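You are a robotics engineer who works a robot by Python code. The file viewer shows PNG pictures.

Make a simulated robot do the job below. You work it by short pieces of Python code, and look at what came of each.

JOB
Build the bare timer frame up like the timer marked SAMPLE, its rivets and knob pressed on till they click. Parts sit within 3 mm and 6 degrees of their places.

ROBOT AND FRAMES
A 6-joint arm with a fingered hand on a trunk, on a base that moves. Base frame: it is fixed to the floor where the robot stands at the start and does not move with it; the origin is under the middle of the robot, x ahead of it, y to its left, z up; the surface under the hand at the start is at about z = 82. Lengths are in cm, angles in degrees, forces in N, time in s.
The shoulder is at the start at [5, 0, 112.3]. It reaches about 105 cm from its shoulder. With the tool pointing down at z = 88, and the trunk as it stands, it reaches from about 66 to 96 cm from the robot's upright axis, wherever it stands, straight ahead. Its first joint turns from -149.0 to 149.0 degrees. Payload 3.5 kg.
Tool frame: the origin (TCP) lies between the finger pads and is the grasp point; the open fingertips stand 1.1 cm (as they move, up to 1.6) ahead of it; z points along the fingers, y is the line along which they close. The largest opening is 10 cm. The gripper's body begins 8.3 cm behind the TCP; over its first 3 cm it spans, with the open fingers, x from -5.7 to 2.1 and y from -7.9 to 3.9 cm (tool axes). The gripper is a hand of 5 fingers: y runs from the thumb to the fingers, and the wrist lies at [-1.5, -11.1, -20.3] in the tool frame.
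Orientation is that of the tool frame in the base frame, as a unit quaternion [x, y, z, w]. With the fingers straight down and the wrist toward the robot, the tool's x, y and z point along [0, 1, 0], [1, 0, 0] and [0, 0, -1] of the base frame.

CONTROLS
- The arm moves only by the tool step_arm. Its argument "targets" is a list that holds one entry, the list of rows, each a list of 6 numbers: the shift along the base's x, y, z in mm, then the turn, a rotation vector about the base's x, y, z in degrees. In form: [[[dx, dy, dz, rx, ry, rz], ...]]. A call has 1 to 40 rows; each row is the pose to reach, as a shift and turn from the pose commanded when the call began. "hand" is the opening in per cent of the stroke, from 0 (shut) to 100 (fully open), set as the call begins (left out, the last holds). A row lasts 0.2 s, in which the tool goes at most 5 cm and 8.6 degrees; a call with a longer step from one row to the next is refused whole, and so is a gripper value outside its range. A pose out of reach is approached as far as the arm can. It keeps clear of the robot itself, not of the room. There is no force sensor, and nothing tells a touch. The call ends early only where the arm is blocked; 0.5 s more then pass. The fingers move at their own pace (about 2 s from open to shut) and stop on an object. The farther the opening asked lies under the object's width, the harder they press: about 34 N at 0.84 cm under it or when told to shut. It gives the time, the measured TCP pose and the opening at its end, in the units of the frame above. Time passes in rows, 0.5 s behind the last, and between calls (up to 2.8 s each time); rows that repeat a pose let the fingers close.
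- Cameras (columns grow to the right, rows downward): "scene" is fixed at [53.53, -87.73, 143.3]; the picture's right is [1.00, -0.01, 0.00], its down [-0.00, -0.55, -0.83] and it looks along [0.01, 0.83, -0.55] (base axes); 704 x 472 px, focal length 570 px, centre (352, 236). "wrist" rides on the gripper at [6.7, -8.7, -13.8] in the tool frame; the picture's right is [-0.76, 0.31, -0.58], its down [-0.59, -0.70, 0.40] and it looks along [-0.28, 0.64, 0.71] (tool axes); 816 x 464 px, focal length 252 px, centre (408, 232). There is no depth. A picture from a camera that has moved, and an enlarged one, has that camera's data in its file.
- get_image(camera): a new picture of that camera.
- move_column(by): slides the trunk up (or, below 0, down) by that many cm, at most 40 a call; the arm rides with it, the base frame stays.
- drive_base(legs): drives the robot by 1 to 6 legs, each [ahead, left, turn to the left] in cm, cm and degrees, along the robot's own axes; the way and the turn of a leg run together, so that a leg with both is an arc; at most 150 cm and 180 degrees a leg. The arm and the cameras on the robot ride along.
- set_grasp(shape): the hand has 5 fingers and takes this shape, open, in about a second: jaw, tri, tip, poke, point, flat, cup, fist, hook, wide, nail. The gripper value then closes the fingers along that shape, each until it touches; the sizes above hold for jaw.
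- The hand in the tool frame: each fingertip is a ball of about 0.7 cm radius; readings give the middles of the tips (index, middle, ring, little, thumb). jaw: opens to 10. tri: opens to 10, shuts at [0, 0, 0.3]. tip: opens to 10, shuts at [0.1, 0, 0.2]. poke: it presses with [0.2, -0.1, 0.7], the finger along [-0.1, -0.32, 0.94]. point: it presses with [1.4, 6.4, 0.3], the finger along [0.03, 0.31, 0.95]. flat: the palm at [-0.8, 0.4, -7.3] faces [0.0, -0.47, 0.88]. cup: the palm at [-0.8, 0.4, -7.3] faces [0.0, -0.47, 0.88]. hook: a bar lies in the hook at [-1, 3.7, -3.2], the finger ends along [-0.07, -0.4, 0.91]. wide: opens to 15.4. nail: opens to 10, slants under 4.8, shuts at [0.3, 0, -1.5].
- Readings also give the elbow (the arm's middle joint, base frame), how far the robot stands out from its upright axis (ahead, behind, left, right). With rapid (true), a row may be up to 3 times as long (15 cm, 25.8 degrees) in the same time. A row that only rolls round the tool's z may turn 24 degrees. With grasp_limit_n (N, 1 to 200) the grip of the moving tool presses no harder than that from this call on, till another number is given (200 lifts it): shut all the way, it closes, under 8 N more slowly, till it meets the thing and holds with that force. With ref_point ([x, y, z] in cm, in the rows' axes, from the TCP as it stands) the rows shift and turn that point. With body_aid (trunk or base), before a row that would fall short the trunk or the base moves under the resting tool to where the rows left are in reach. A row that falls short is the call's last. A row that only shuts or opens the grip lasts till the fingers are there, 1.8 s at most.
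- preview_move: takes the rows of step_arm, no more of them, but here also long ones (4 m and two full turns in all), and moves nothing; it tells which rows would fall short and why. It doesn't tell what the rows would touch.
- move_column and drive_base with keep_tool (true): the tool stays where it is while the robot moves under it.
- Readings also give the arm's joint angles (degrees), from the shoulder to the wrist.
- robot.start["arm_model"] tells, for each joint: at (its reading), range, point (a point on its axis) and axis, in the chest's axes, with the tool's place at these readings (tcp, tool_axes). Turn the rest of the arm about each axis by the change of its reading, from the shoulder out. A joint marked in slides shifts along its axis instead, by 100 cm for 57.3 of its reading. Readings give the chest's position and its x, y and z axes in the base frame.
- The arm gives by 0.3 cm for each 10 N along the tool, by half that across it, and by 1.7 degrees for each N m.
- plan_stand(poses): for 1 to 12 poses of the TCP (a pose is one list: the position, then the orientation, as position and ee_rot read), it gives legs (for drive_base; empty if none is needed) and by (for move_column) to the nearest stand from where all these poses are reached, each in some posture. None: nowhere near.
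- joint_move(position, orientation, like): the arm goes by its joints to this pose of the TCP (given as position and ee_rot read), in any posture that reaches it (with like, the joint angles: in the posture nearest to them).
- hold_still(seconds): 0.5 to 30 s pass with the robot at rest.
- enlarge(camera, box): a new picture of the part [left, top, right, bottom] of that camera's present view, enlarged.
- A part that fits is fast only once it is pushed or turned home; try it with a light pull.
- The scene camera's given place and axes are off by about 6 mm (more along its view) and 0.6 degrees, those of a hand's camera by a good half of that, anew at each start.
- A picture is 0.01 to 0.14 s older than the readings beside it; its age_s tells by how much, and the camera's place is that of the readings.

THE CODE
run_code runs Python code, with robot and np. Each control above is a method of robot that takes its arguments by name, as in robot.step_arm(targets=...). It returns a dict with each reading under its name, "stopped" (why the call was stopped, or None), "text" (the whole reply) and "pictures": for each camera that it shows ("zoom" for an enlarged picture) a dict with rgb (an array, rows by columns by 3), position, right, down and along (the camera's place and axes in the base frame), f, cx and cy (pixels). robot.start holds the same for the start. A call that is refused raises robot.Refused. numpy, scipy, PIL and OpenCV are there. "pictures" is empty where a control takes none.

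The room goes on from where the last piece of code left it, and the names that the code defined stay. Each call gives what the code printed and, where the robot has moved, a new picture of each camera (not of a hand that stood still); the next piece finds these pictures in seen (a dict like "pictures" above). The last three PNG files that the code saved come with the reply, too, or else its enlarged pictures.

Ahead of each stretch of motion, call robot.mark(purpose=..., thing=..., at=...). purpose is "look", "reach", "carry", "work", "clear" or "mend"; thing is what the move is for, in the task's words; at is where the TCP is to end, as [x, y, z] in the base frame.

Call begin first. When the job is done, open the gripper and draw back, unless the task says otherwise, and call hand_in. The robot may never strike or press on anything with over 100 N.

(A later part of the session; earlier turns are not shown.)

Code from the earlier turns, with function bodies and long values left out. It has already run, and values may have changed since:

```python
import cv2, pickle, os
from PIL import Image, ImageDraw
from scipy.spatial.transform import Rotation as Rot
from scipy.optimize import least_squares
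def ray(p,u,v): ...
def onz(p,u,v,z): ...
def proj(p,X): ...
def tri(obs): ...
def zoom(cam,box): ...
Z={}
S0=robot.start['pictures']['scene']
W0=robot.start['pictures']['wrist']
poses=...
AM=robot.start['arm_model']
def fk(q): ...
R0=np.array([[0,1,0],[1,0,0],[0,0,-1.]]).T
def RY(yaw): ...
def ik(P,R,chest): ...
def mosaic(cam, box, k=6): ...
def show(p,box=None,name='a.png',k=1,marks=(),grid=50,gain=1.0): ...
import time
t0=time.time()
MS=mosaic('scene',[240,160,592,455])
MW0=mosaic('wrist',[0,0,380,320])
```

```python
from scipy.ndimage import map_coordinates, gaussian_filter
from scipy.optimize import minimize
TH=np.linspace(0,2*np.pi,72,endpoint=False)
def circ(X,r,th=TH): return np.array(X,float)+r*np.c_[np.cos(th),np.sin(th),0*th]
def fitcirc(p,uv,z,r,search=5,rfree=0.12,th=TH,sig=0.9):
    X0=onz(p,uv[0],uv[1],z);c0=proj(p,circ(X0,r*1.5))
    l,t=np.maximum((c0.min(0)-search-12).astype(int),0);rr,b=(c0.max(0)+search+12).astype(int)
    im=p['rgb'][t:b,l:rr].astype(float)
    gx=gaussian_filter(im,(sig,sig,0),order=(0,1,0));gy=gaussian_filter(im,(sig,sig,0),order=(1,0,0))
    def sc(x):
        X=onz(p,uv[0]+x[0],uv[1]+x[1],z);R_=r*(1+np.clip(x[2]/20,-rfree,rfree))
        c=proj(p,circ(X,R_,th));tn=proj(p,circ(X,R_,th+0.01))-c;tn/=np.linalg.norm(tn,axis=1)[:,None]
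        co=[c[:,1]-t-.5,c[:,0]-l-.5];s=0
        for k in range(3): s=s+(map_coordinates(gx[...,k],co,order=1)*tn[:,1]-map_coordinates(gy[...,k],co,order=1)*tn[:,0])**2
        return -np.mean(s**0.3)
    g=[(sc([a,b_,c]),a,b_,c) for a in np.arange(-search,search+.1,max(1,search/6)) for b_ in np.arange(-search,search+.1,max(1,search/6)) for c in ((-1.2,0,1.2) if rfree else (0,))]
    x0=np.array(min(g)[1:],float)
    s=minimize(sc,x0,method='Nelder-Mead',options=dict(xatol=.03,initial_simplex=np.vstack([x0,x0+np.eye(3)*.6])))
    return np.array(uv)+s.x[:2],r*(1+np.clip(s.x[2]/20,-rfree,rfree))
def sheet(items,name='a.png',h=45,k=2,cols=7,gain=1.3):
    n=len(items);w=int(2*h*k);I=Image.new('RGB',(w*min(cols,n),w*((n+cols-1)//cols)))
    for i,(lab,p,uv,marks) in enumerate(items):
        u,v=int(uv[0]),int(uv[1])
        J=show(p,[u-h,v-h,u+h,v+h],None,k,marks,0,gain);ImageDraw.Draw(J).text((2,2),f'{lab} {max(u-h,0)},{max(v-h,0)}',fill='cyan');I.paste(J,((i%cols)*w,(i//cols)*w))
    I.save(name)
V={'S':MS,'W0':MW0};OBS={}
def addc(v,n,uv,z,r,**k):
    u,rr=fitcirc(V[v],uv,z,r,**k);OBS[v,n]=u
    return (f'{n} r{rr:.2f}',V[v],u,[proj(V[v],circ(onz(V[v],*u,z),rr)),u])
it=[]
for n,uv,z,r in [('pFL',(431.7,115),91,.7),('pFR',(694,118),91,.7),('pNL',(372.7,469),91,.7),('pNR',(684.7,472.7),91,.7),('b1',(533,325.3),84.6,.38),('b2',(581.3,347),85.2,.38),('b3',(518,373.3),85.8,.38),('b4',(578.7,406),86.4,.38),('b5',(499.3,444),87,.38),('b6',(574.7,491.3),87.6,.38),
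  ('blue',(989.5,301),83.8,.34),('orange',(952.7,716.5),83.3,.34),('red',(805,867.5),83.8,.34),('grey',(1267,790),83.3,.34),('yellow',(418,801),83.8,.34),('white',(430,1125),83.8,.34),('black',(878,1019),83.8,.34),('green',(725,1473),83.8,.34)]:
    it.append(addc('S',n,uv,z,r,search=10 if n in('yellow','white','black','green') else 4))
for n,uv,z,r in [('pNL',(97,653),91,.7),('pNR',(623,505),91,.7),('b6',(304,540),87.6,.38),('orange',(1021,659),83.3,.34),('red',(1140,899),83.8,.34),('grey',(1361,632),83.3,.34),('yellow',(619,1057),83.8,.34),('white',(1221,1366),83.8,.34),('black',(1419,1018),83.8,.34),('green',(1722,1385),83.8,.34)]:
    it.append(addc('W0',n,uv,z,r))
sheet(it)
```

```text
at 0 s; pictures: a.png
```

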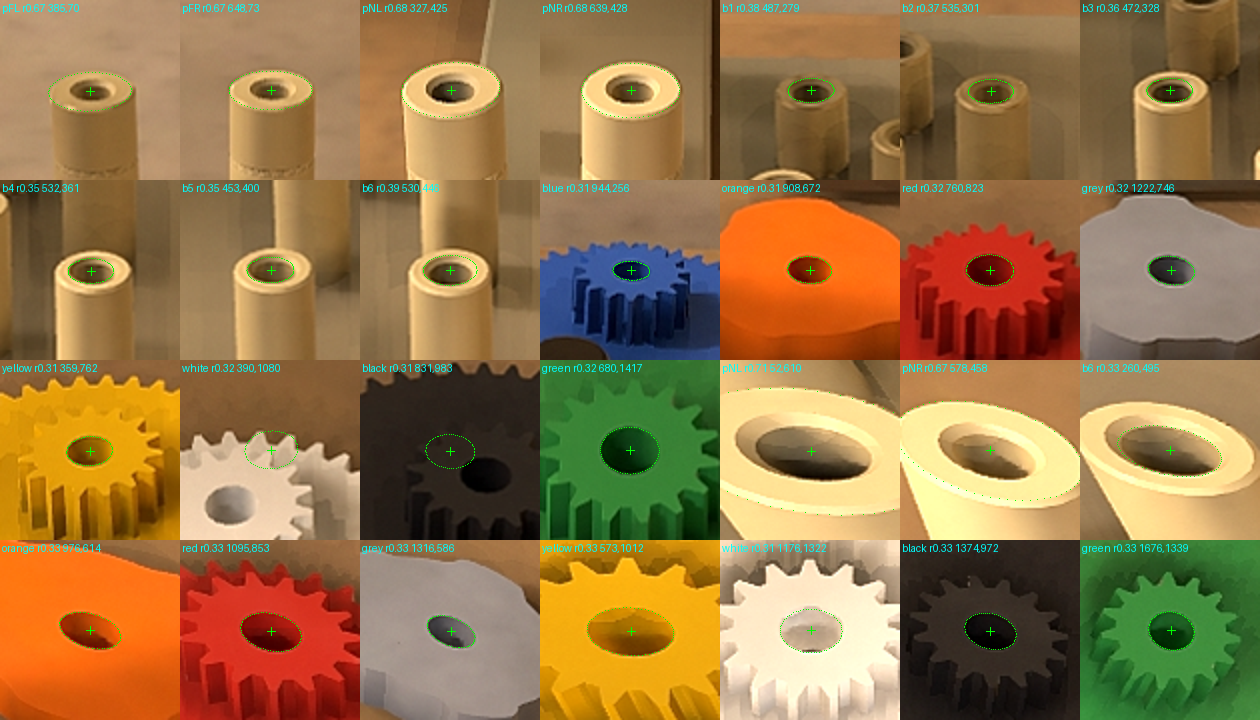

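```python
it=[addc('S','white',(414,1152),83.8,.32),addc('S','black',(894,1040),83.8,.32)]
for n,z in zip(['b1','b2','b3','b4','b5','b6'],[84.6,85.2,85.8,86.4,87,87.6]): it.append(addc('S',n,OBS['S',n],z,.57,search=1.5,rfree=.04))
it.append(addc('W0','b6',(304,539),87.6,.57,search=2,rfree=.04))
MAN={('S','hNL'):(1480,1211),('S','hNR'):(1503,1211),('S','hFL'):(1445,1061),('S','hFR'):(1465,1061),
 ('S','r0'):(1125,673),('S','r1'):(1141.5,773),('S','r2'):(1158.5,880),('S','r3'):(1177,998.5),('S','r4'):(1204.5,1118.5),('S','r5'):(1218,1267.5),
 ('W0','r0'):(1427,628),('W0','r1'):(1556,731),('W0','r2'):(1680,830),('W0','r3'):(1798,923.5),('W0','r4'):(1907.5,1004),('W0','r5'):(2019,1098)}
for (v,n),uv in MAN.items():
    if n[0]=='r': OBS[v,n]=np.array(uv,float);it.append((n,V[v],uv,[uv]))
sheet(it)
def cammat(p): return np.array([p['right'],p['down'],p['along']],float).T
def corr(p,x,x2=None):
    R=Rot.from_matrix(cammat(p)).as_matrix();q=dict(p)
    pos=np.array(p['position'],float)+R@x[3:6];R=R@Rot.from_rotvec(np.radians(x[:3])).as_matrix()
    if x2 is not None:
        pos=pos+x2[3:6];R=Rot.from_rotvec(np.radians(x2[:3])).as_matrix()@R
    q.update(position=pos,right=R[:,0],down=R[:,1],along=R[:,2]);return q
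PT={};CAL={'S':np.zeros(6),'W':np.zeros(6)};VN={};EXTRA=[]
SIGV=np.array([.1]*3+[.06]*3)
def ba(verbose=True):
    names=sorted({n for v,n in OBS});wv=sorted({v for v,n in OBS if V[v]['cam']=='wrist'})
    for n in names:
        if n not in PT:
            o=[(C(v),*OBS[v,m]) for v,m in OBS if m==n]
            PT[n]=tri(o)[0] if len(o)>1 else onz(*o[0],86)
    byv={}
    for (v,n),u in OBS.items(): byv.setdefault(v,[]).append((names.index(n),u))
    byv={v:(np.array([a for a,b in l]),np.array([b for a,b in l])) for v,l in byv.items()}
    x0=np.r_[CAL['S'],CAL['W'],np.concatenate([VN.get(v,np.zeros(6)) for v in wv]),np.concatenate([PT[n] for n in names])]
    def f(x,det=False):
        X=x[12+6*len(wv):].reshape(-1,3);r=[x[:3]/.4,x[3:6]/.45,x[6:9]/.25,x[9:12]/.25];D={}
        for v,(ix,u) in byv.items():
            if v in wv:
                j=12+6*wv.index(v);c=corr(V[v],x[6:12],x[j:j+6]);r.append(x[j:j+6]/SIGV);s=1.2
            else: c=corr(V[v],x[:6]);s=.7
            e=proj(c,X[ix])-u;D[v]=e;r.append((e/s/np.sqrt(np.sqrt(1+(np.linalg.norm(e,axis=1)[:,None]/s/2.5)**2))).ravel())
        P=dict(zip(names,X));r.append((X[:,2]-86)/30)
        for g in EXTRA: r.append(np.atleast_1d(g(P)))
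        return D if det else np.concatenate(r)
    s=least_squares(f,x0);x=s.x
    CAL['S']=x[:6];CAL['W']=x[6:12]
    for j,v in enumerate(wv): VN[v]=x[12+6*j:18+6*j]
    for n,X in zip(names,x[12+6*len(wv):].reshape(-1,3)): PT[n]=X
    sd=np.sqrt(np.diag(np.linalg.inv(s.jac.T@s.jac)))
    if verbose:
        print('S',CAL['S'],sd[:6],'\nW',CAL['W'],sd[6:12])
        for v,e in f(x,True).items():
            bad=[(names[i],np.round(a,1).tolist()) for i,a in zip(byv[v][0],e) if np.linalg.norm(a)>2.5]
            print(v,'n',len(e),'rms %.2f'%np.sqrt((e**2).mean()),VN.get(v,''),bad)
def C(v):
    if isinstance(v,dict): return corr(v,CAL['S'] if v['cam']=='scene' else CAL['W'])
    return corr(V[v],CAL['S']) if V[v]['cam']=='scene' else corr(V[v],CAL['W'],VN.get(v))
def same(ns,s): return lambda P:(lambda z:(z-z.mean())/s)(np.array([P[n][2] for n in ns]))
GE=['red','white','blue','yellow','black','green']
EXTRA=[same(['pFL','pFR','pNL','pNR'],.01),same(GE,.02),same(['r%d'%i for i in range(6)],.04)]
ba()
for n in sorted(PT): print(n,PT[n])
```

```text
S [ 0.28 -0.12 -0.25 -0.38 -0.05 -0.2 ] [0.12 0.21 0.17 0.32 0.28 0.42] 
W [-0.18 -0.02 -0.15 -0.03 -0.09  0.1 ] [0.19 0.21 0.18 0.25 0.23 0.23]
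S n 24 rms 0.12  []
W0 n 16 rms 0.44 [-0.02  0.03  0.    0.01  0.   -0.  ] []
b1 [49.11  7.76 86.  ]
b2 [50.72  6.27 86.  ]
b3 [48.72  4.69 86.  ]
b4 [50.7   2.72 86.  ]
b5 [48.3   0.51 86.  ]
b6 [50.81 -6.43 88.91]
black [ 59.04 -24.93  84.94]
blue [64.34 11.01 84.93]
green [ 54.63 -38.08  84.93]
grey [ 69.93 -14.45  84.4 ]
orange [ 61.53 -11.11  84.39]
pFL [45.84 10.64 92.11]
pFR [54.34 10.49 92.11]
pNL [ 45.41 -10.14  92.11]
pNR [ 53.92 -10.27  92.11]
r0 [ 64.77 -19.9   92.53]
r1 [ 64.71 -23.83  92.5 ]
r2 [ 64.63 -27.78  92.52]
r3 [ 64.55 -31.74  92.51]
r4 [ 64.66 -35.46  92.52]
r5 [ 64.36 -39.67  92.54]
red [ 57.08 -18.34  84.94]
white [ 47.4  -28.78  84.93]
yellow [ 46.33 -15.81  84.94]
at 0 s; pictures: a.png
```

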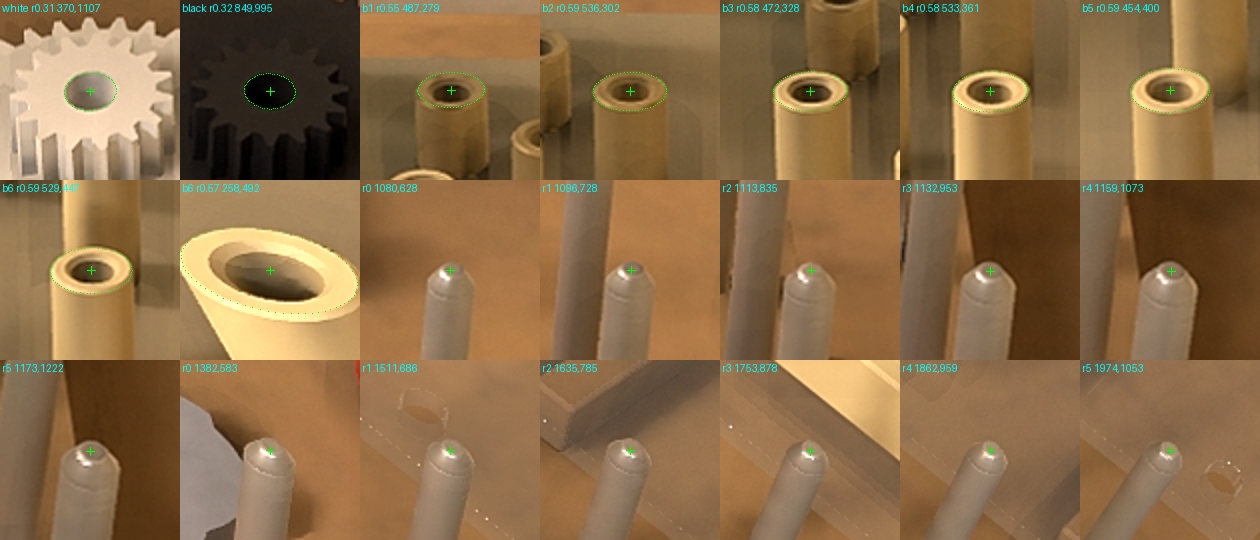

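```python
robot.mark(purpose='reach',thing='first pin',at=[64.4,-39.7,91.0])
r=robot.drive_base(legs=[[-19,-10,0]],keep_tool=True);print(r['text'])
r=robot.set_grasp(shape='tip');print(r['text'])
LAST=r
```

```text
time_s: 4.8
position: [40.62, -48.36, 116.57]
ee_rot: [0.709, 0.706, 0.0, 0.0]
grip_width: 9.98
shape: jaw
fingertips: [[0.58, 5.49, -0.05], [-1.11, 5.74, 0.39], [-2.81, 5.73, -0.02], [-4.28, 5.22, -2.06], [0.01, -5.83, 0.3]]
joint angles: [42.5, 112.8, 0.0, 9.0, 24.1, -84.3, -38.8]
elbow: [22.68, -43.46, 133.38]
trunk travel left (down, up): [-61.8, 9.2]
robot x, y, heading: [-18.64, -9.83, -0.1]
stands out: [66.6, 34.0, 31.0, 45.0]
chest position: [-18.71, -9.94, 112.27]
chest axes: [[1.0, -0.0031, -0.0004], [0.0031, 1.0, 0.0004], [0.0004, -0.0004, 1.0]]
time_s: 5.7
position: [40.62, -48.34, 116.58]
ee_rot: [0.709, 0.706, 0.0, 0.0]
grip_width: 9.96
shape: tip
fingertips: [[0.21, 5.55, -0.02], [-0.93, -1.03, -2.94], [-2.41, -1.57, -3.65], [-3.46, -1.34, -4.28], [0.01, -5.83, 0.3]]
joint angles: [42.5, 112.8, 0.0, 9.0, 24.2, -84.3, -38.8]
elbow: [22.68, -43.46, 133.38]
trunk travel left (down, up): [-61.8, 9.2]
robot x, y, heading: [-18.64, -9.82, -0.1]
stands out: [65.9, 34.0, 31.0, 45.0]
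chest position: [-18.69, -9.91, 112.27]
chest axes: [[1.0, -0.0031, -0.0005], [0.0031, 1.0, 0.0003], [0.0005, -0.0003, 1.0]]
at 6 s; pictures: scene, wrist
```

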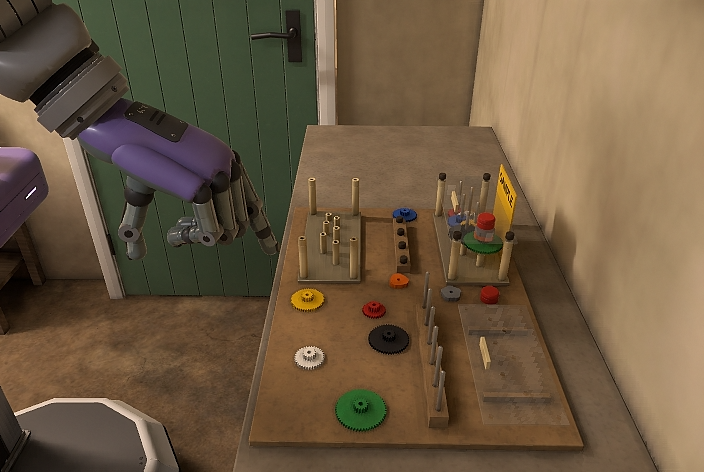

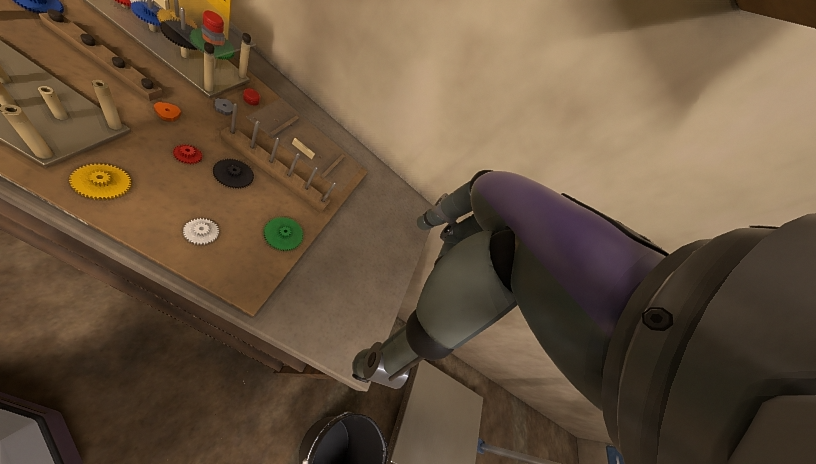

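```python
from scipy.spatial.transform import Slerp
def pose(r=None):
    r=r or LAST
    return np.array(r['position'],float),Rot.from_quat(r['ee_rot']).as_matrix()
CMD={'p':pose()[0],'R':pose()[1]}
def path(P0,pts,rad):
    W=[np.array(P0,float)]+[np.array(p,float) for p in pts];out=[W[0]]
    for i in range(1,len(W)-1):
        a,b,c=W[i-1],W[i],W[i+1];la,lc=np.linalg.norm(a-b),np.linalg.norm(c-b)
        rr=rad[i-1] if np.ndim(rad) else rad
        ra=min(rr,la*(.95 if i==1 else .5));rc=min(rr,lc*(.95 if i==len(W)-2 else .5))
        A=b+(a-b)/max(la,1e-9)*ra;B=b+(c-b)/max(lc,1e-9)*rc
        for t in np.linspace(0,1,15): out.append((1-t)**2*A+2*t*(1-t)*b+t*t*B)
    out.append(W[-1]);return np.array(out)
def plan(pts,R=None,v=3.5,rad=3,acc=1.2,rspan=(0,1),slow0=None,slow1=None):
    if np.ndim(pts)==1: pts=[pts]
    Q=path(CMD['p'],pts,rad);s=np.r_[0,np.cumsum(np.linalg.norm(np.diff(Q,axis=0),axis=1))];L=max(s[-1],1e-6)
    rv=np.zeros(3) if R is None else Rot.from_matrix(R@CMD['R'].T).as_rotvec();ang=np.degrees(np.linalg.norm(rv))
    g=np.linspace(0,L,600);vm=np.full(600,float(v))
    fr=lambda x:np.clip((x/L-rspan[0])/(rspan[1]-rspan[0]),0,1)
    if ang>0: vm[(g/L>=rspan[0])&(g/L<=rspan[1])]=min(v,5.2*L*(rspan[1]-rspan[0])/ang)
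    if slow0: vm[g<slow0[0]]=np.minimum(vm[g<slow0[0]],slow0[1])
    if slow1: vm[g>L-slow1[0]]=np.minimum(vm[g>L-slow1[0]],slow1[1])
    vm[0]=vm[-1]=min(.3,vm[0],vm[-1]);ds=L/599
    for i in range(1,600): vm[i]=min(vm[i],np.sqrt(vm[i-1]**2+2*acc*ds))
    for i in range(598,-1,-1): vm[i]=min(vm[i],np.sqrt(vm[i+1]**2+2*acc*ds))
    t=np.r_[0,np.cumsum(2*ds/(vm[1:]+vm[:-1]))];n=max(1,int(np.ceil(t[-1]-1e-6)))
    si=np.interp(np.arange(1,n+1)/n*t[-1],t,g);P=np.c_[[np.interp(si,s,Q[:,k]) for k in range(3)]].T
    w=fr(si);w=w*w*(3-2*w)
    return np.c_[(P-CMD['p'])*10,np.degrees(rv)[None]*w[:,None]]
def run(rows,hand=None,limit=None,quiet=False):
    global LAST
    kw={}
    if hand is not None: kw['hand']=float(hand)
    if limit is not None: kw['grasp_limit_n']=limit
    rows=np.array(rows,float)
    r=robot.step_arm(targets=[np.round(rows,3).tolist()],**kw);LAST=r
    CMD['p']=CMD['p']+rows[-1,:3]/10;CMD['R']=Rot.from_rotvec(np.radians(rows[-1,3:])).as_matrix()@CMD['R']
    p,R=pose()
    if not quiet or r['stopped']: print('t',r['time_s'],'rows',len(rows),'pos',p,'err',p-CMD['p'],'rot err',np.degrees(Rot.from_matrix(R@CMD['R'].T).as_rotvec()),'w',r['grip_width'],'tips',r['fingertips'][0],r['fingertips'][1],r['fingertips'][4],'stop',r['stopped'])
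    if r['stopped']: print(r['text']);raise RuntimeError('stopped')
    return r
def go(pts,R=None,hand=None,limit=None,**k): return run(plan(pts,R,**k),hand,limit)
def grip(hand,limit=None,n=1): return run(np.zeros((n,6)),hand,limit)
robot.mark(purpose='reach',thing='first pin',at=[64.4,-39.7,91.0])
go([56,-43,105],RY(0),hand=25)
print(LAST['text'])
```

```text
t 8.6 rows 9 pos [ 55.91 -42.96 104.99] err [-0.09  0.04 -0.01] rot err [ 0.    0.   -0.24] w 2.59 tips [0.0, 2.02, 0.36] [-0.93, -1.06, -3.16] [0.0, -2.07, 0.31] stop None
time_s: 8.6
position: [55.91, -42.96, 104.99]
ee_rot: [0.709, 0.706, 0.0, 0.0]
grip_width: 2.59
shape: tip
fingertips: [[0.0, 2.02, 0.36], [-0.93, -1.06, -3.16], [-2.41, -1.78, -4.1], [-3.49, -1.51, -4.89], [0.0, -2.07, 0.31]]
joint angles: [30.4, 101.0, 0.0, 12.1, 19.1, -69.1, -32.1]
elbow: [36.29, -39.25, 123.3]
joints allow a turn about the tool's z of: [130.0, -30.0]
trunk travel left (down, up): [-61.8, 9.2]
robot x, y, heading: [-18.64, -9.82, -0.1]
stands out: [78.9, 34.0, 31.0, 39.5]
chest position: [-18.76, -9.84, 112.28]
chest axes: [[1.0, -0.0031, -0.0008], [0.0031, 1.0, 0.0001], [0.0008, -0.0002, 1.0]]
at 9 s; pictures: scene, wrist
```

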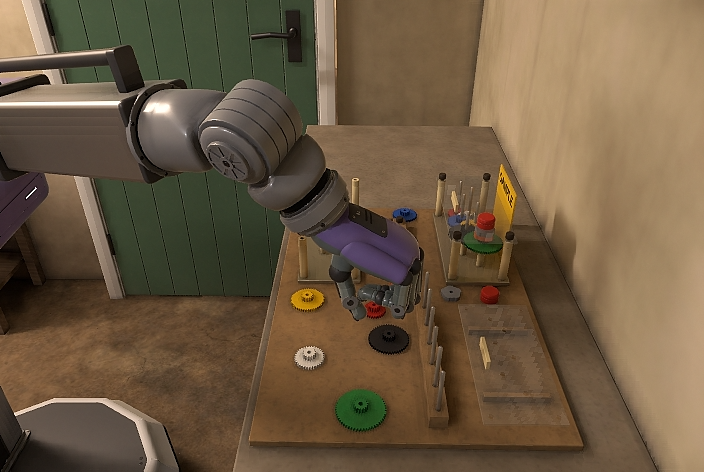

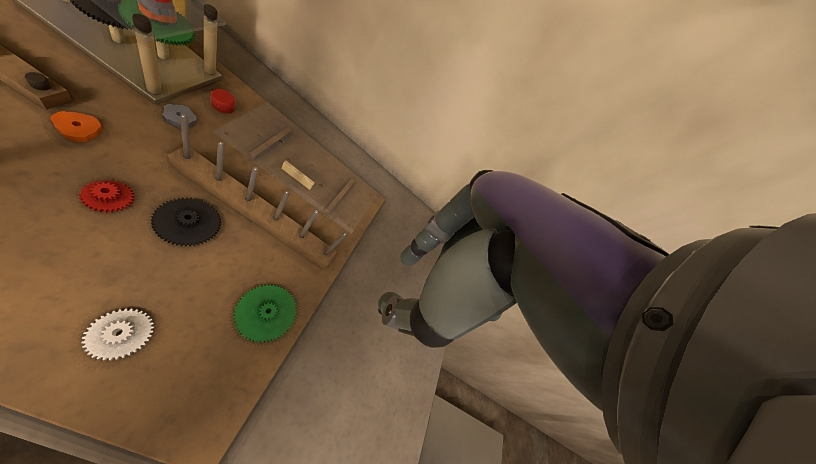

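```python
RAD={n:.32 for n in GE+['orange','grey']};RAD.update({n:.68 for n in['pFL','pFR','pNL','pNR']});RAD.update({'b%d'%i:.58 for i in range(1,7)})
def snap(v,box,cam='wrist'):
    V[v]=mosaic(cam,box);V[v]['tcp']=pose();V[v]['tips']=LAST['fingertips'];return V[v]
def inside(p,u,m=15): return m<u[0]<p['rgb'].shape[1]-m and m<u[1]<p['rgb'].shape[0]-m
def auto(v,names,search=12):
    it=[]
    for n in names:
        u=proj(C(v),PT[n])
        if inside(V[v],u):
            u,rr=fitcirc(C(v),u,PT[n][2],RAD[n],search=search,rfree=.05);OBS[v,n]=u
            it.append((f'{n} r{rr:.2f}',V[v],u,[proj(C(v),circ(onz(C(v),*u,PT[n][2]),rr)),u]))
    return it
def pred(v,names): return [(n,V[v],proj(C(v),PT[n]),[proj(C(v),PT[n])]) for n in names if inside(V[v],proj(C(v),PT[n]))]
snap('W1',[0,0,460,380])
it=auto('W1',['orange','grey','red','black','white','green'],search=18)
sheet(it+pred('W1',['r%d'%i for i in range(6)]),cols=6)
Z['h']=zoom('scene',[320,240,437,330])
Image.fromarray(Z['h']['rgb']).save('b.png')
```

```text
at 9 s; pictures: a.png, b.png
```

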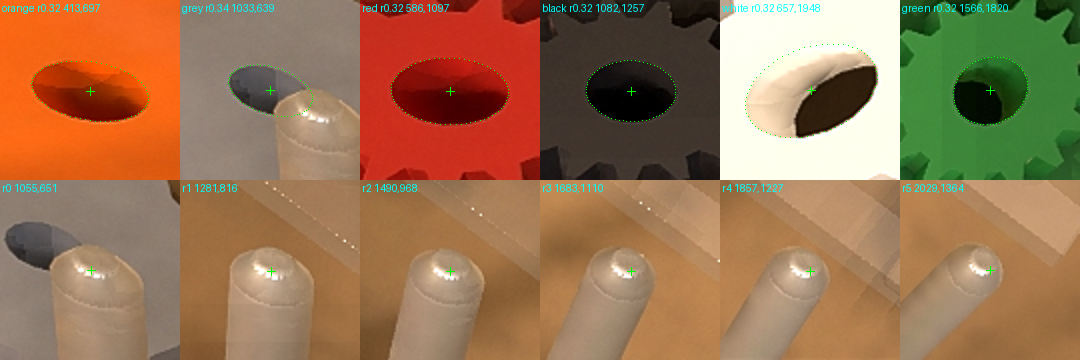

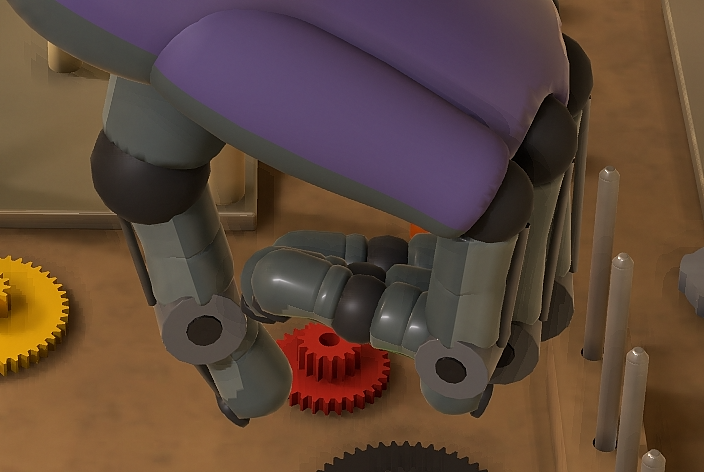

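```python
for n,u in zip(range(6),[(1103,692),(1325.5,855.5),(1533.5,1008),(1724,1149.5),(1899.5,1267.5),(2071.5,1404)]):
    OBS['W1','r%d'%n]=np.array(u,float);OBS['W0','r%d'%n]=OBS['W0','r%d'%n]+[0,-2]
ba()
for n in sorted(PT): print(n,PT[n])
show(V['W1'],[950,560,2350,1650],'a.png',k=1,gain=1.3,grid=100)
print(V['W1']['position'],V['W1']['tcp'])
```

```text
S [ 0.22 -0.07 -0.24 -0.34 -0.11 -0.45] [0.1  0.19 0.15 0.28 0.24 0.29] 
W [-0.17 -0.13 -0.14 -0.1  -0.09  0.12] [0.16 0.16 0.17 0.23 0.22 0.22]
S n 24 rms 0.12  []
W0 n 16 rms 0.44 [ 0.03  0.04 -0.04  0.01  0.01 -0.02] []
W1 n 12 rms 0.29 [-0.04 -0.    0.05 -0.   -0.    0.01] []
b1 [49.25  7.67 86.  ]
b2 [50.85  6.18 86.  ]
b3 [48.85  4.6  86.  ]
b4 [50.83  2.62 86.  ]
b5 [48.43  0.41 86.  ]
b6 [50.92 -5.96 88.54]
black [ 59.2  -24.62  84.54]
blue [64.58 11.57 84.54]
green [ 54.74 -37.87  84.54]
grey [ 70.2  -14.05  83.99]
orange [ 61.72 -10.66  83.97]
pFL [45.92 11.18 91.79]
pFR [54.49 11.02 91.79]
pNL [45.47 -9.73 91.79]
pNR [54.04 -9.87 91.79]
r0 [ 64.98 -19.59  92.23]
r1 [ 64.92 -23.51  92.19]
r2 [ 64.83 -27.5   92.21]
r3 [ 64.75 -31.47  92.18]
r4 [ 64.85 -35.24  92.21]
r5 [ 64.55 -39.49  92.24]
red [ 57.22 -17.99  84.55]
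white [ 47.46 -28.49  84.54]
yellow [ 46.39 -15.43  84.54]
[ 47.32 -36.47 118.92] (array([ 55.91, -42.96, 104.99]), array([[ 0.,  1.,  0.],
       [ 1., -0.,  0.],
       [ 0.,  0., -1.]]))
at 9 s; pictures: a.png
```

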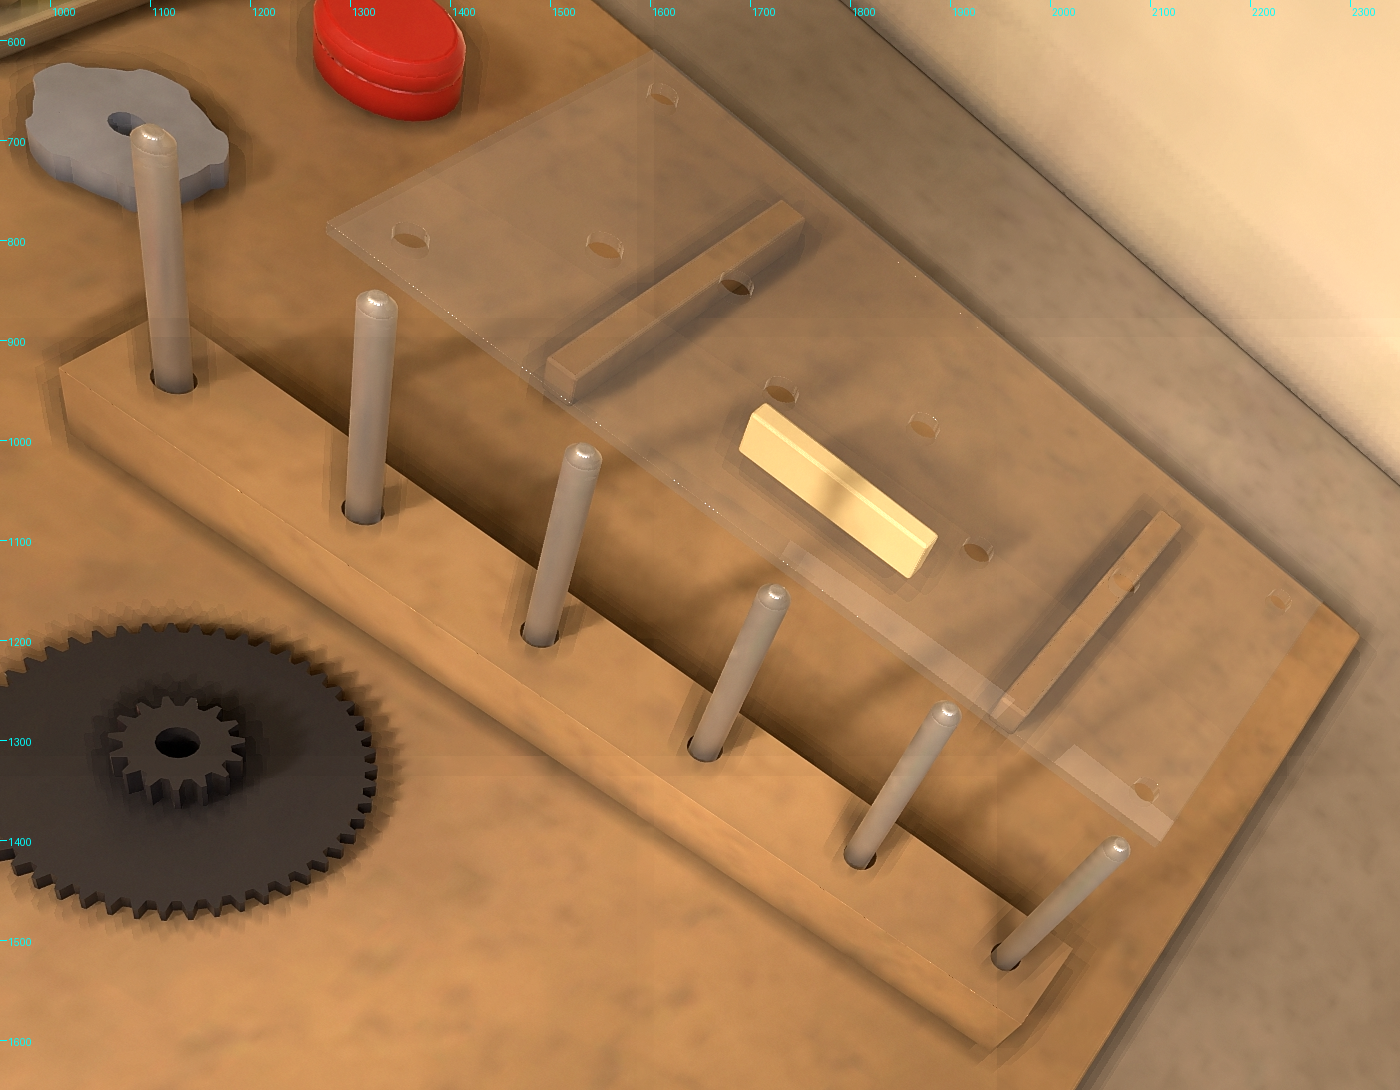

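```python
def ball(p,X,r,th=TH):
    d=X-np.array(p['position']);D=np.linalg.norm(d);d/=D;a=np.cross(d,p['down']);a/=np.linalg.norm(a);b=np.cross(d,a)
    c=X-d*r*r/D;rr=r*np.sqrt(1-r*r/D/D)
    return proj(p,c+rr*(np.cos(th)[:,None]*a+np.sin(th)[:,None]*b))
def tipsW(r=None):
    r=r or LAST;p,R=pose(r);return p+np.array(r['fingertips'])@R.T
T=tipsW()
c=C('W1');u=proj(c,T[[0,4]]);print(u)
show(c,[2200,1400,2700,2000],'a.png',k=1.6,marks=[ball(c,t,.7) for t in T],gain=1.8)
snap('S1',[330,260,447,338],'scene');c=C('S1')
show(c,[50,150,600,420],'b.png',k=2,marks=[ball(c,t,.7) for t in T],gain=1.5)
```

```text
[[2452.31 1559.46]
 [2335.51 1855.97]]
at 9 s; pictures: a.png, b.png
```

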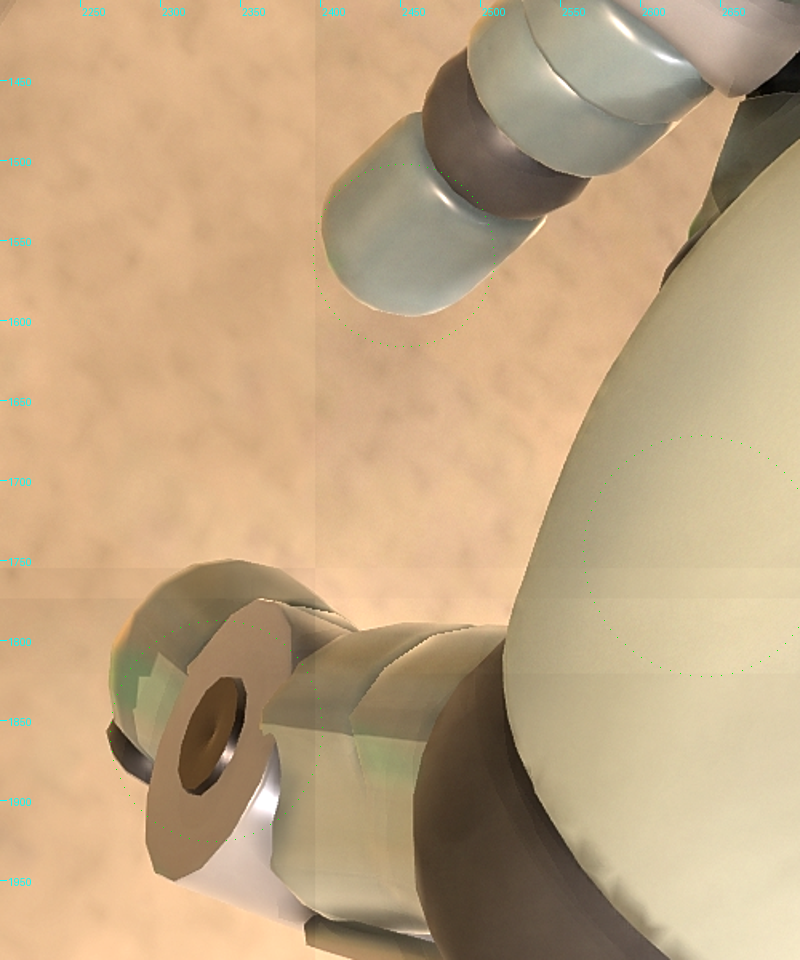

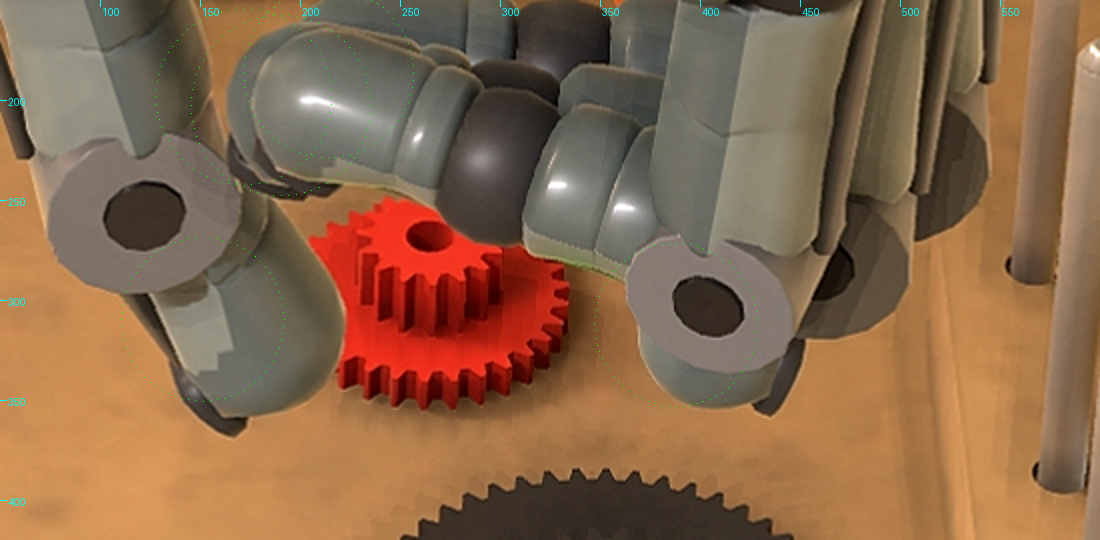

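```python
OBS['W1','ti1']=np.array([2457.5,1541.3]);OBS['W1','tt1']=np.array([2345,1827.5]);OBS['S1','ti1']=np.array([408,316.]);OBS['S1','tt1']=np.array([176.5,311.5])
T1=T.copy();PT['ti1']=T[0].copy();PT['tt1']=T[4].copy()
EXTRA.append(lambda P:np.r_[(P['ti1']-T1[0])/.09,(P['tt1']-T1[4])/.09])
ba()
print(PT['ti1']-T1[0],PT['tt1']-T1[4])
for n in sorted(PT): print(n,PT[n])
```

```text
S [ 0.21 -0.05 -0.25 -0.72 -0.15 -0.36] [0.1  0.18 0.15 0.19 0.13 0.24] 
W [-0.2  -0.26 -0.16 -0.12  0.1  -0.03] [0.15 0.14 0.17 0.09 0.09 0.12]
S n 24 rms 0.13  []
W0 n 16 rms 0.47 [ 0.03  0.02 -0.03  0.01  0.   -0.02] []
W1 n 14 rms 0.42 [-0.02  0.04  0.05 -0.01 -0.    0.02] []
S1 n 2 rms 0.42  []
[-0.01  0.   -0.02] [0.06 0.   0.01]
b1 [48.91  7.71 86.  ]
b2 [50.51  6.22 86.  ]
b3 [48.5   4.64 86.  ]
b4 [50.48  2.67 86.  ]
b5 [48.08  0.46 86.  ]
b6 [50.58 -5.99 88.6 ]
black [ 58.84 -24.64  84.62]
blue [64.21 11.48 84.62]
green [ 54.38 -37.87  84.62]
grey [ 69.83 -14.07  84.04]
orange [ 61.36 -10.68  84.03]
pFL [45.59 11.08 91.86]
pFR [54.15 10.93 91.86]
pNL [45.14 -9.78 91.86]
pNR [53.69 -9.92 91.86]
r0 [ 64.6  -19.64  92.31]
r1 [ 64.55 -23.55  92.27]
r2 [ 64.46 -27.53  92.29]
r3 [ 64.38 -31.49  92.26]
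r4 [ 64.48 -35.25  92.29]
r5 [ 64.18 -39.48  92.31]
red [ 56.86 -18.01  84.62]
ti1 [ 57.92 -42.97 104.61]
tt1 [ 53.9  -42.95 104.69]
white [ 47.12 -28.51  84.62]
yellow [ 46.05 -15.46  84.62]
at 9 s; pictures: none, as the robot has not moved
```

```python
robot.mark(purpose='reach',thing='first pin',at=[64.18,-39.48,91.5])
go([[64.25,-39.5,96.5],[64.25,-39.5,91.5]],rad=2.5,slow1=(2.5,1.2))
snap('W2',[0,0,470,400])
c=C('W2');T=tipsW()
show(c,[2150,1400,2700,2000],'b.png',k=1.6,marks=[ball(c,t,.7) for t in T[[0,4]]]+[proj(c,PT['r5'])],gain=1.5)
it=auto('W2',['orange','grey','red','black','white','green'],search=18)
sheet(it+pred('W2',['r%d'%i for i in range(6)]),cols=6)
```

```text
t 10.8 rows 9 pos [ 64.24 -39.43  91.61] err [-0.01  0.07  0.11] rot err [-0.    0.16 -0.24] w 2.59 tips [0.0, 2.02, 0.36] [-0.93, -1.06, -3.16] [0.0, -2.07, 0.31] stop None
at 11 s; pictures: scene, wrist, b.png, a.png
```

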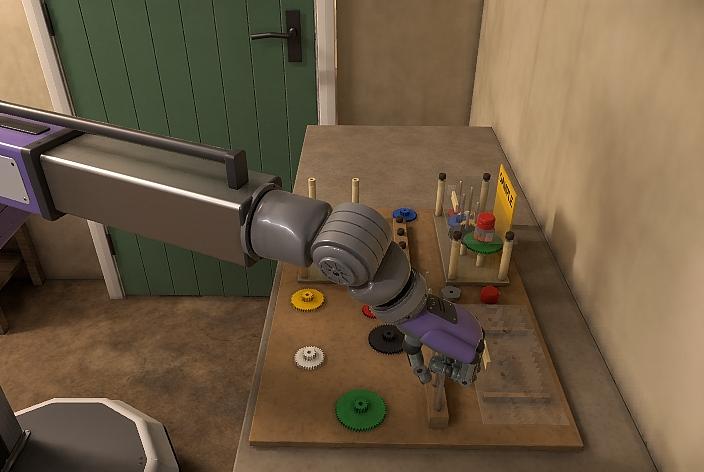

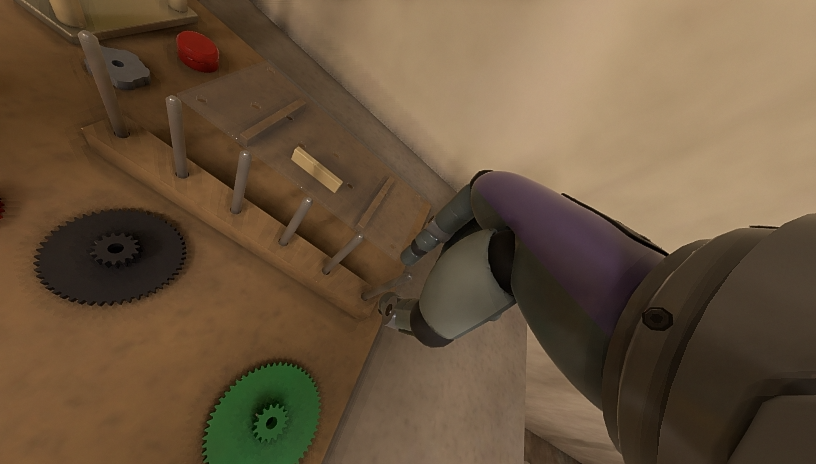

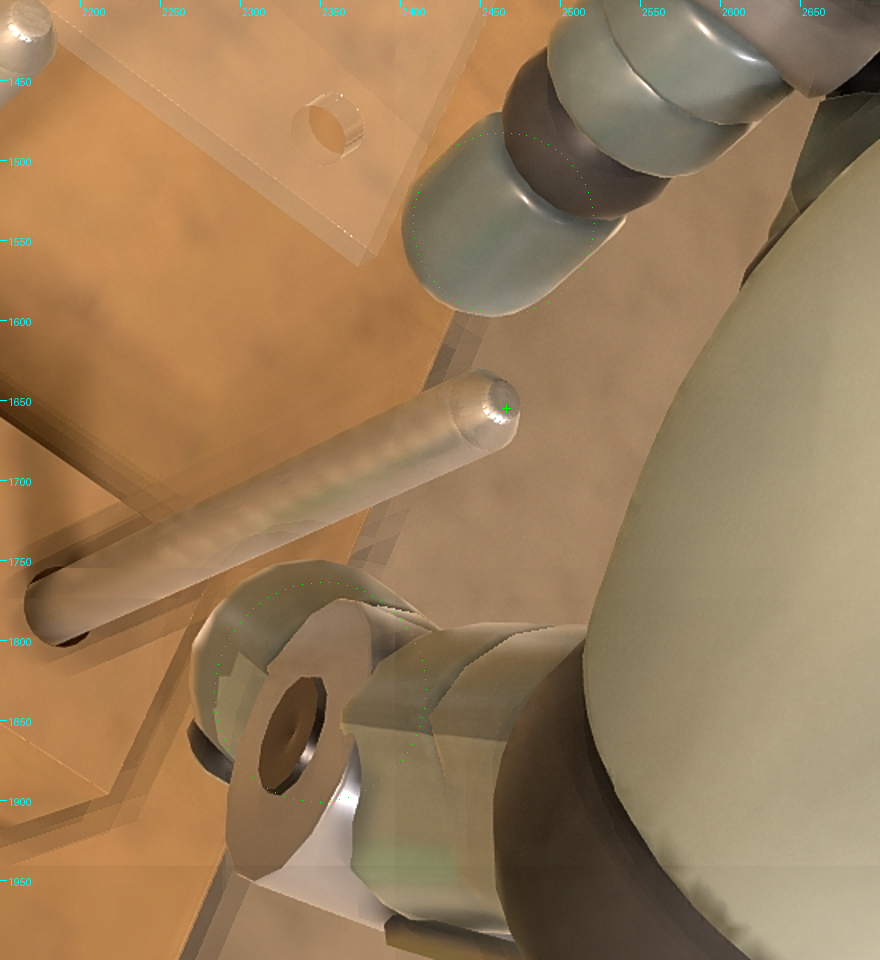

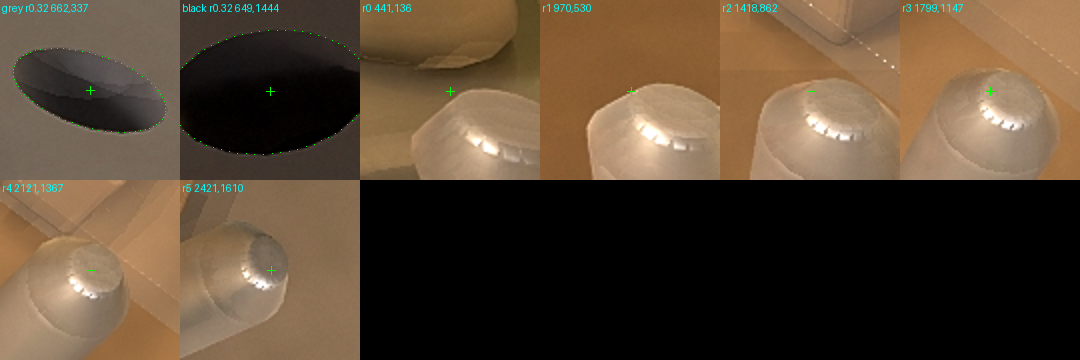

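```python
for n,u in zip(range(6),[(512.5,194.5),(1037.5,586),(1478,913),(1851,1193.5),(2169.5,1410),(2465,1650)]): OBS['W2','r%d'%n]=np.array(u,float)
OBS['W2','green']=fitcirc(C('W2'),[1,1],84,.3)[0] if False else None
del OBS['W2','green']
ba()
print(PT['ti1']-T1[0],PT['tt1']-T1[4])
for n in sorted(PT): print(n,PT[n])
c=C('W2');p,R=pose()
for z in (85,85.2,85.4): print(z,onz(c,2188,1778,z),onz(C('S'),1190,1498,z))
print('pin top in tool',R.T@(PT['r5']-p))
```

```text
S [ 0.17 -0.02 -0.23 -0.75 -0.21 -0.58] [0.1  0.16 0.14 0.17 0.12 0.17] 
W [-0.25 -0.16 -0.17 -0.15  0.08 -0.16] [0.14 0.12 0.15 0.08 0.08 0.09]
S n 24 rms 0.13  []
W0 n 16 rms 0.46 [ 0.04  0.02 -0.03 -0.    0.   -0.02] []
W1 n 14 rms 0.60 [-0.03  0.03  0.05  0.03 -0.01 -0.01] []
S1 n 2 rms 0.48  []
W2 n 8 rms 0.30 [-0.02  0.   -0.01 -0.04  0.02  0.03] []
[ 0.   -0.   -0.02] [0.06 0.   0.  ]
b1 [48.92  7.71 86.  ]
b2 [50.53  6.22 86.  ]
b3 [48.52  4.64 86.  ]
b4 [50.5   2.66 86.  ]
b5 [48.09  0.45 86.  ]
b6 [50.58 -5.9  88.53]
black [ 58.87 -24.59  84.53]
blue [64.28 11.62 84.53]
green [ 54.39 -37.87  84.54]
grey [ 69.9  -14.01  83.96]
orange [ 61.4  -10.61  83.94]
pFL [45.59 11.23 91.8 ]
pFR [54.17 11.07 91.8 ]
pNL [45.12 -9.68 91.8 ]
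pNR [53.71 -9.82 91.8 ]
r0 [ 64.65 -19.56  92.25]
r1 [ 64.6  -23.51  92.21]
r2 [ 64.5  -27.5   92.23]
r3 [ 64.42 -31.46  92.2 ]
r4 [ 64.52 -35.24  92.23]
r5 [ 64.23 -39.48  92.25]
red [ 56.89 -17.95  84.54]
ti1 [ 57.93 -42.97 104.61]
tt1 [ 53.9  -42.95 104.68]
white [ 47.11 -28.47  84.53]
yellow [ 46.04 -15.38  84.53]
85 [ 64.41 -39.6   85.  ] [ 64.31 -39.25  85.  ]
85.2 [ 64.32 -39.54  85.2 ] [ 64.27 -39.41  85.2 ]
85.4 [ 64.24 -39.47  85.4 ] [ 64.23 -39.58  85.4 ]
pin top in tool [-0.05 -0.02 -0.64]
at 11 s; pictures: none, as the robot has not moved
```

```python
robot.mark(purpose='reach',thing='first pin',at=[64.25,-39.5,91.5])
grip(0,limit=12)
print(LAST['text'])
snap('tmp',[340,220,476,340]);c=C('tmp');T=tipsW()
show(c,None,'a.png',k=1.3,marks=[ball(c,t,.7) for t in T[[0,4]]]+[proj(c,PT['r5'])],gain=1.5)
snap('tmps',[390,340,507,430],'scene');c=C('tmps')
show(c,None,'b.png',k=1.3,marks=[ball(c,t,.7) for t in T[[0,4]]]+[proj(c,PT['r5'])],gain=1.5)
```

```text
t 12.8 rows 1 pos [ 64.24 -39.42  91.63] err [-0.01  0.08  0.13] rot err [-0.    0.16 -0.24] w 0.68 tips [0.11, 1.45, 0.2] [-0.93, -0.97, -3.2] [0.05, -0.77, 0.48] stop None
time_s: 12.8
position: [64.24, -39.42, 91.63]
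ee_rot: [0.709, 0.706, -0.001, -0.001]
grip_width: 0.68
shape: tip
fingertips: [[0.11, 1.45, 0.2], [-0.93, -0.97, -3.2], [-2.41, -1.78, -4.1], [-3.5, -1.55, -4.86], [0.05, -0.77, 0.48]]
joint angles: [24.7, 89.8, 0.0, 14.6, 17.6, -56.7, -30.0]
elbow: [44.0, -36.75, 112.15]
joints allow a turn about the tool's z of: [100.0, -50.0]
trunk travel left (down, up): [-61.8, 9.2]
robot x, y, heading: [-18.64, -9.82, -0.1]
stands out: [87.3, 34.0, 31.0, 35.8]
chest position: [-18.74, -9.83, 112.28]
chest axes: [[1.0, -0.0031, -0.001], [0.0031, 1.0, 0.0001], [0.001, -0.0001, 1.0]]
at 13 s; pictures: scene, wrist, a.png, b.png
```

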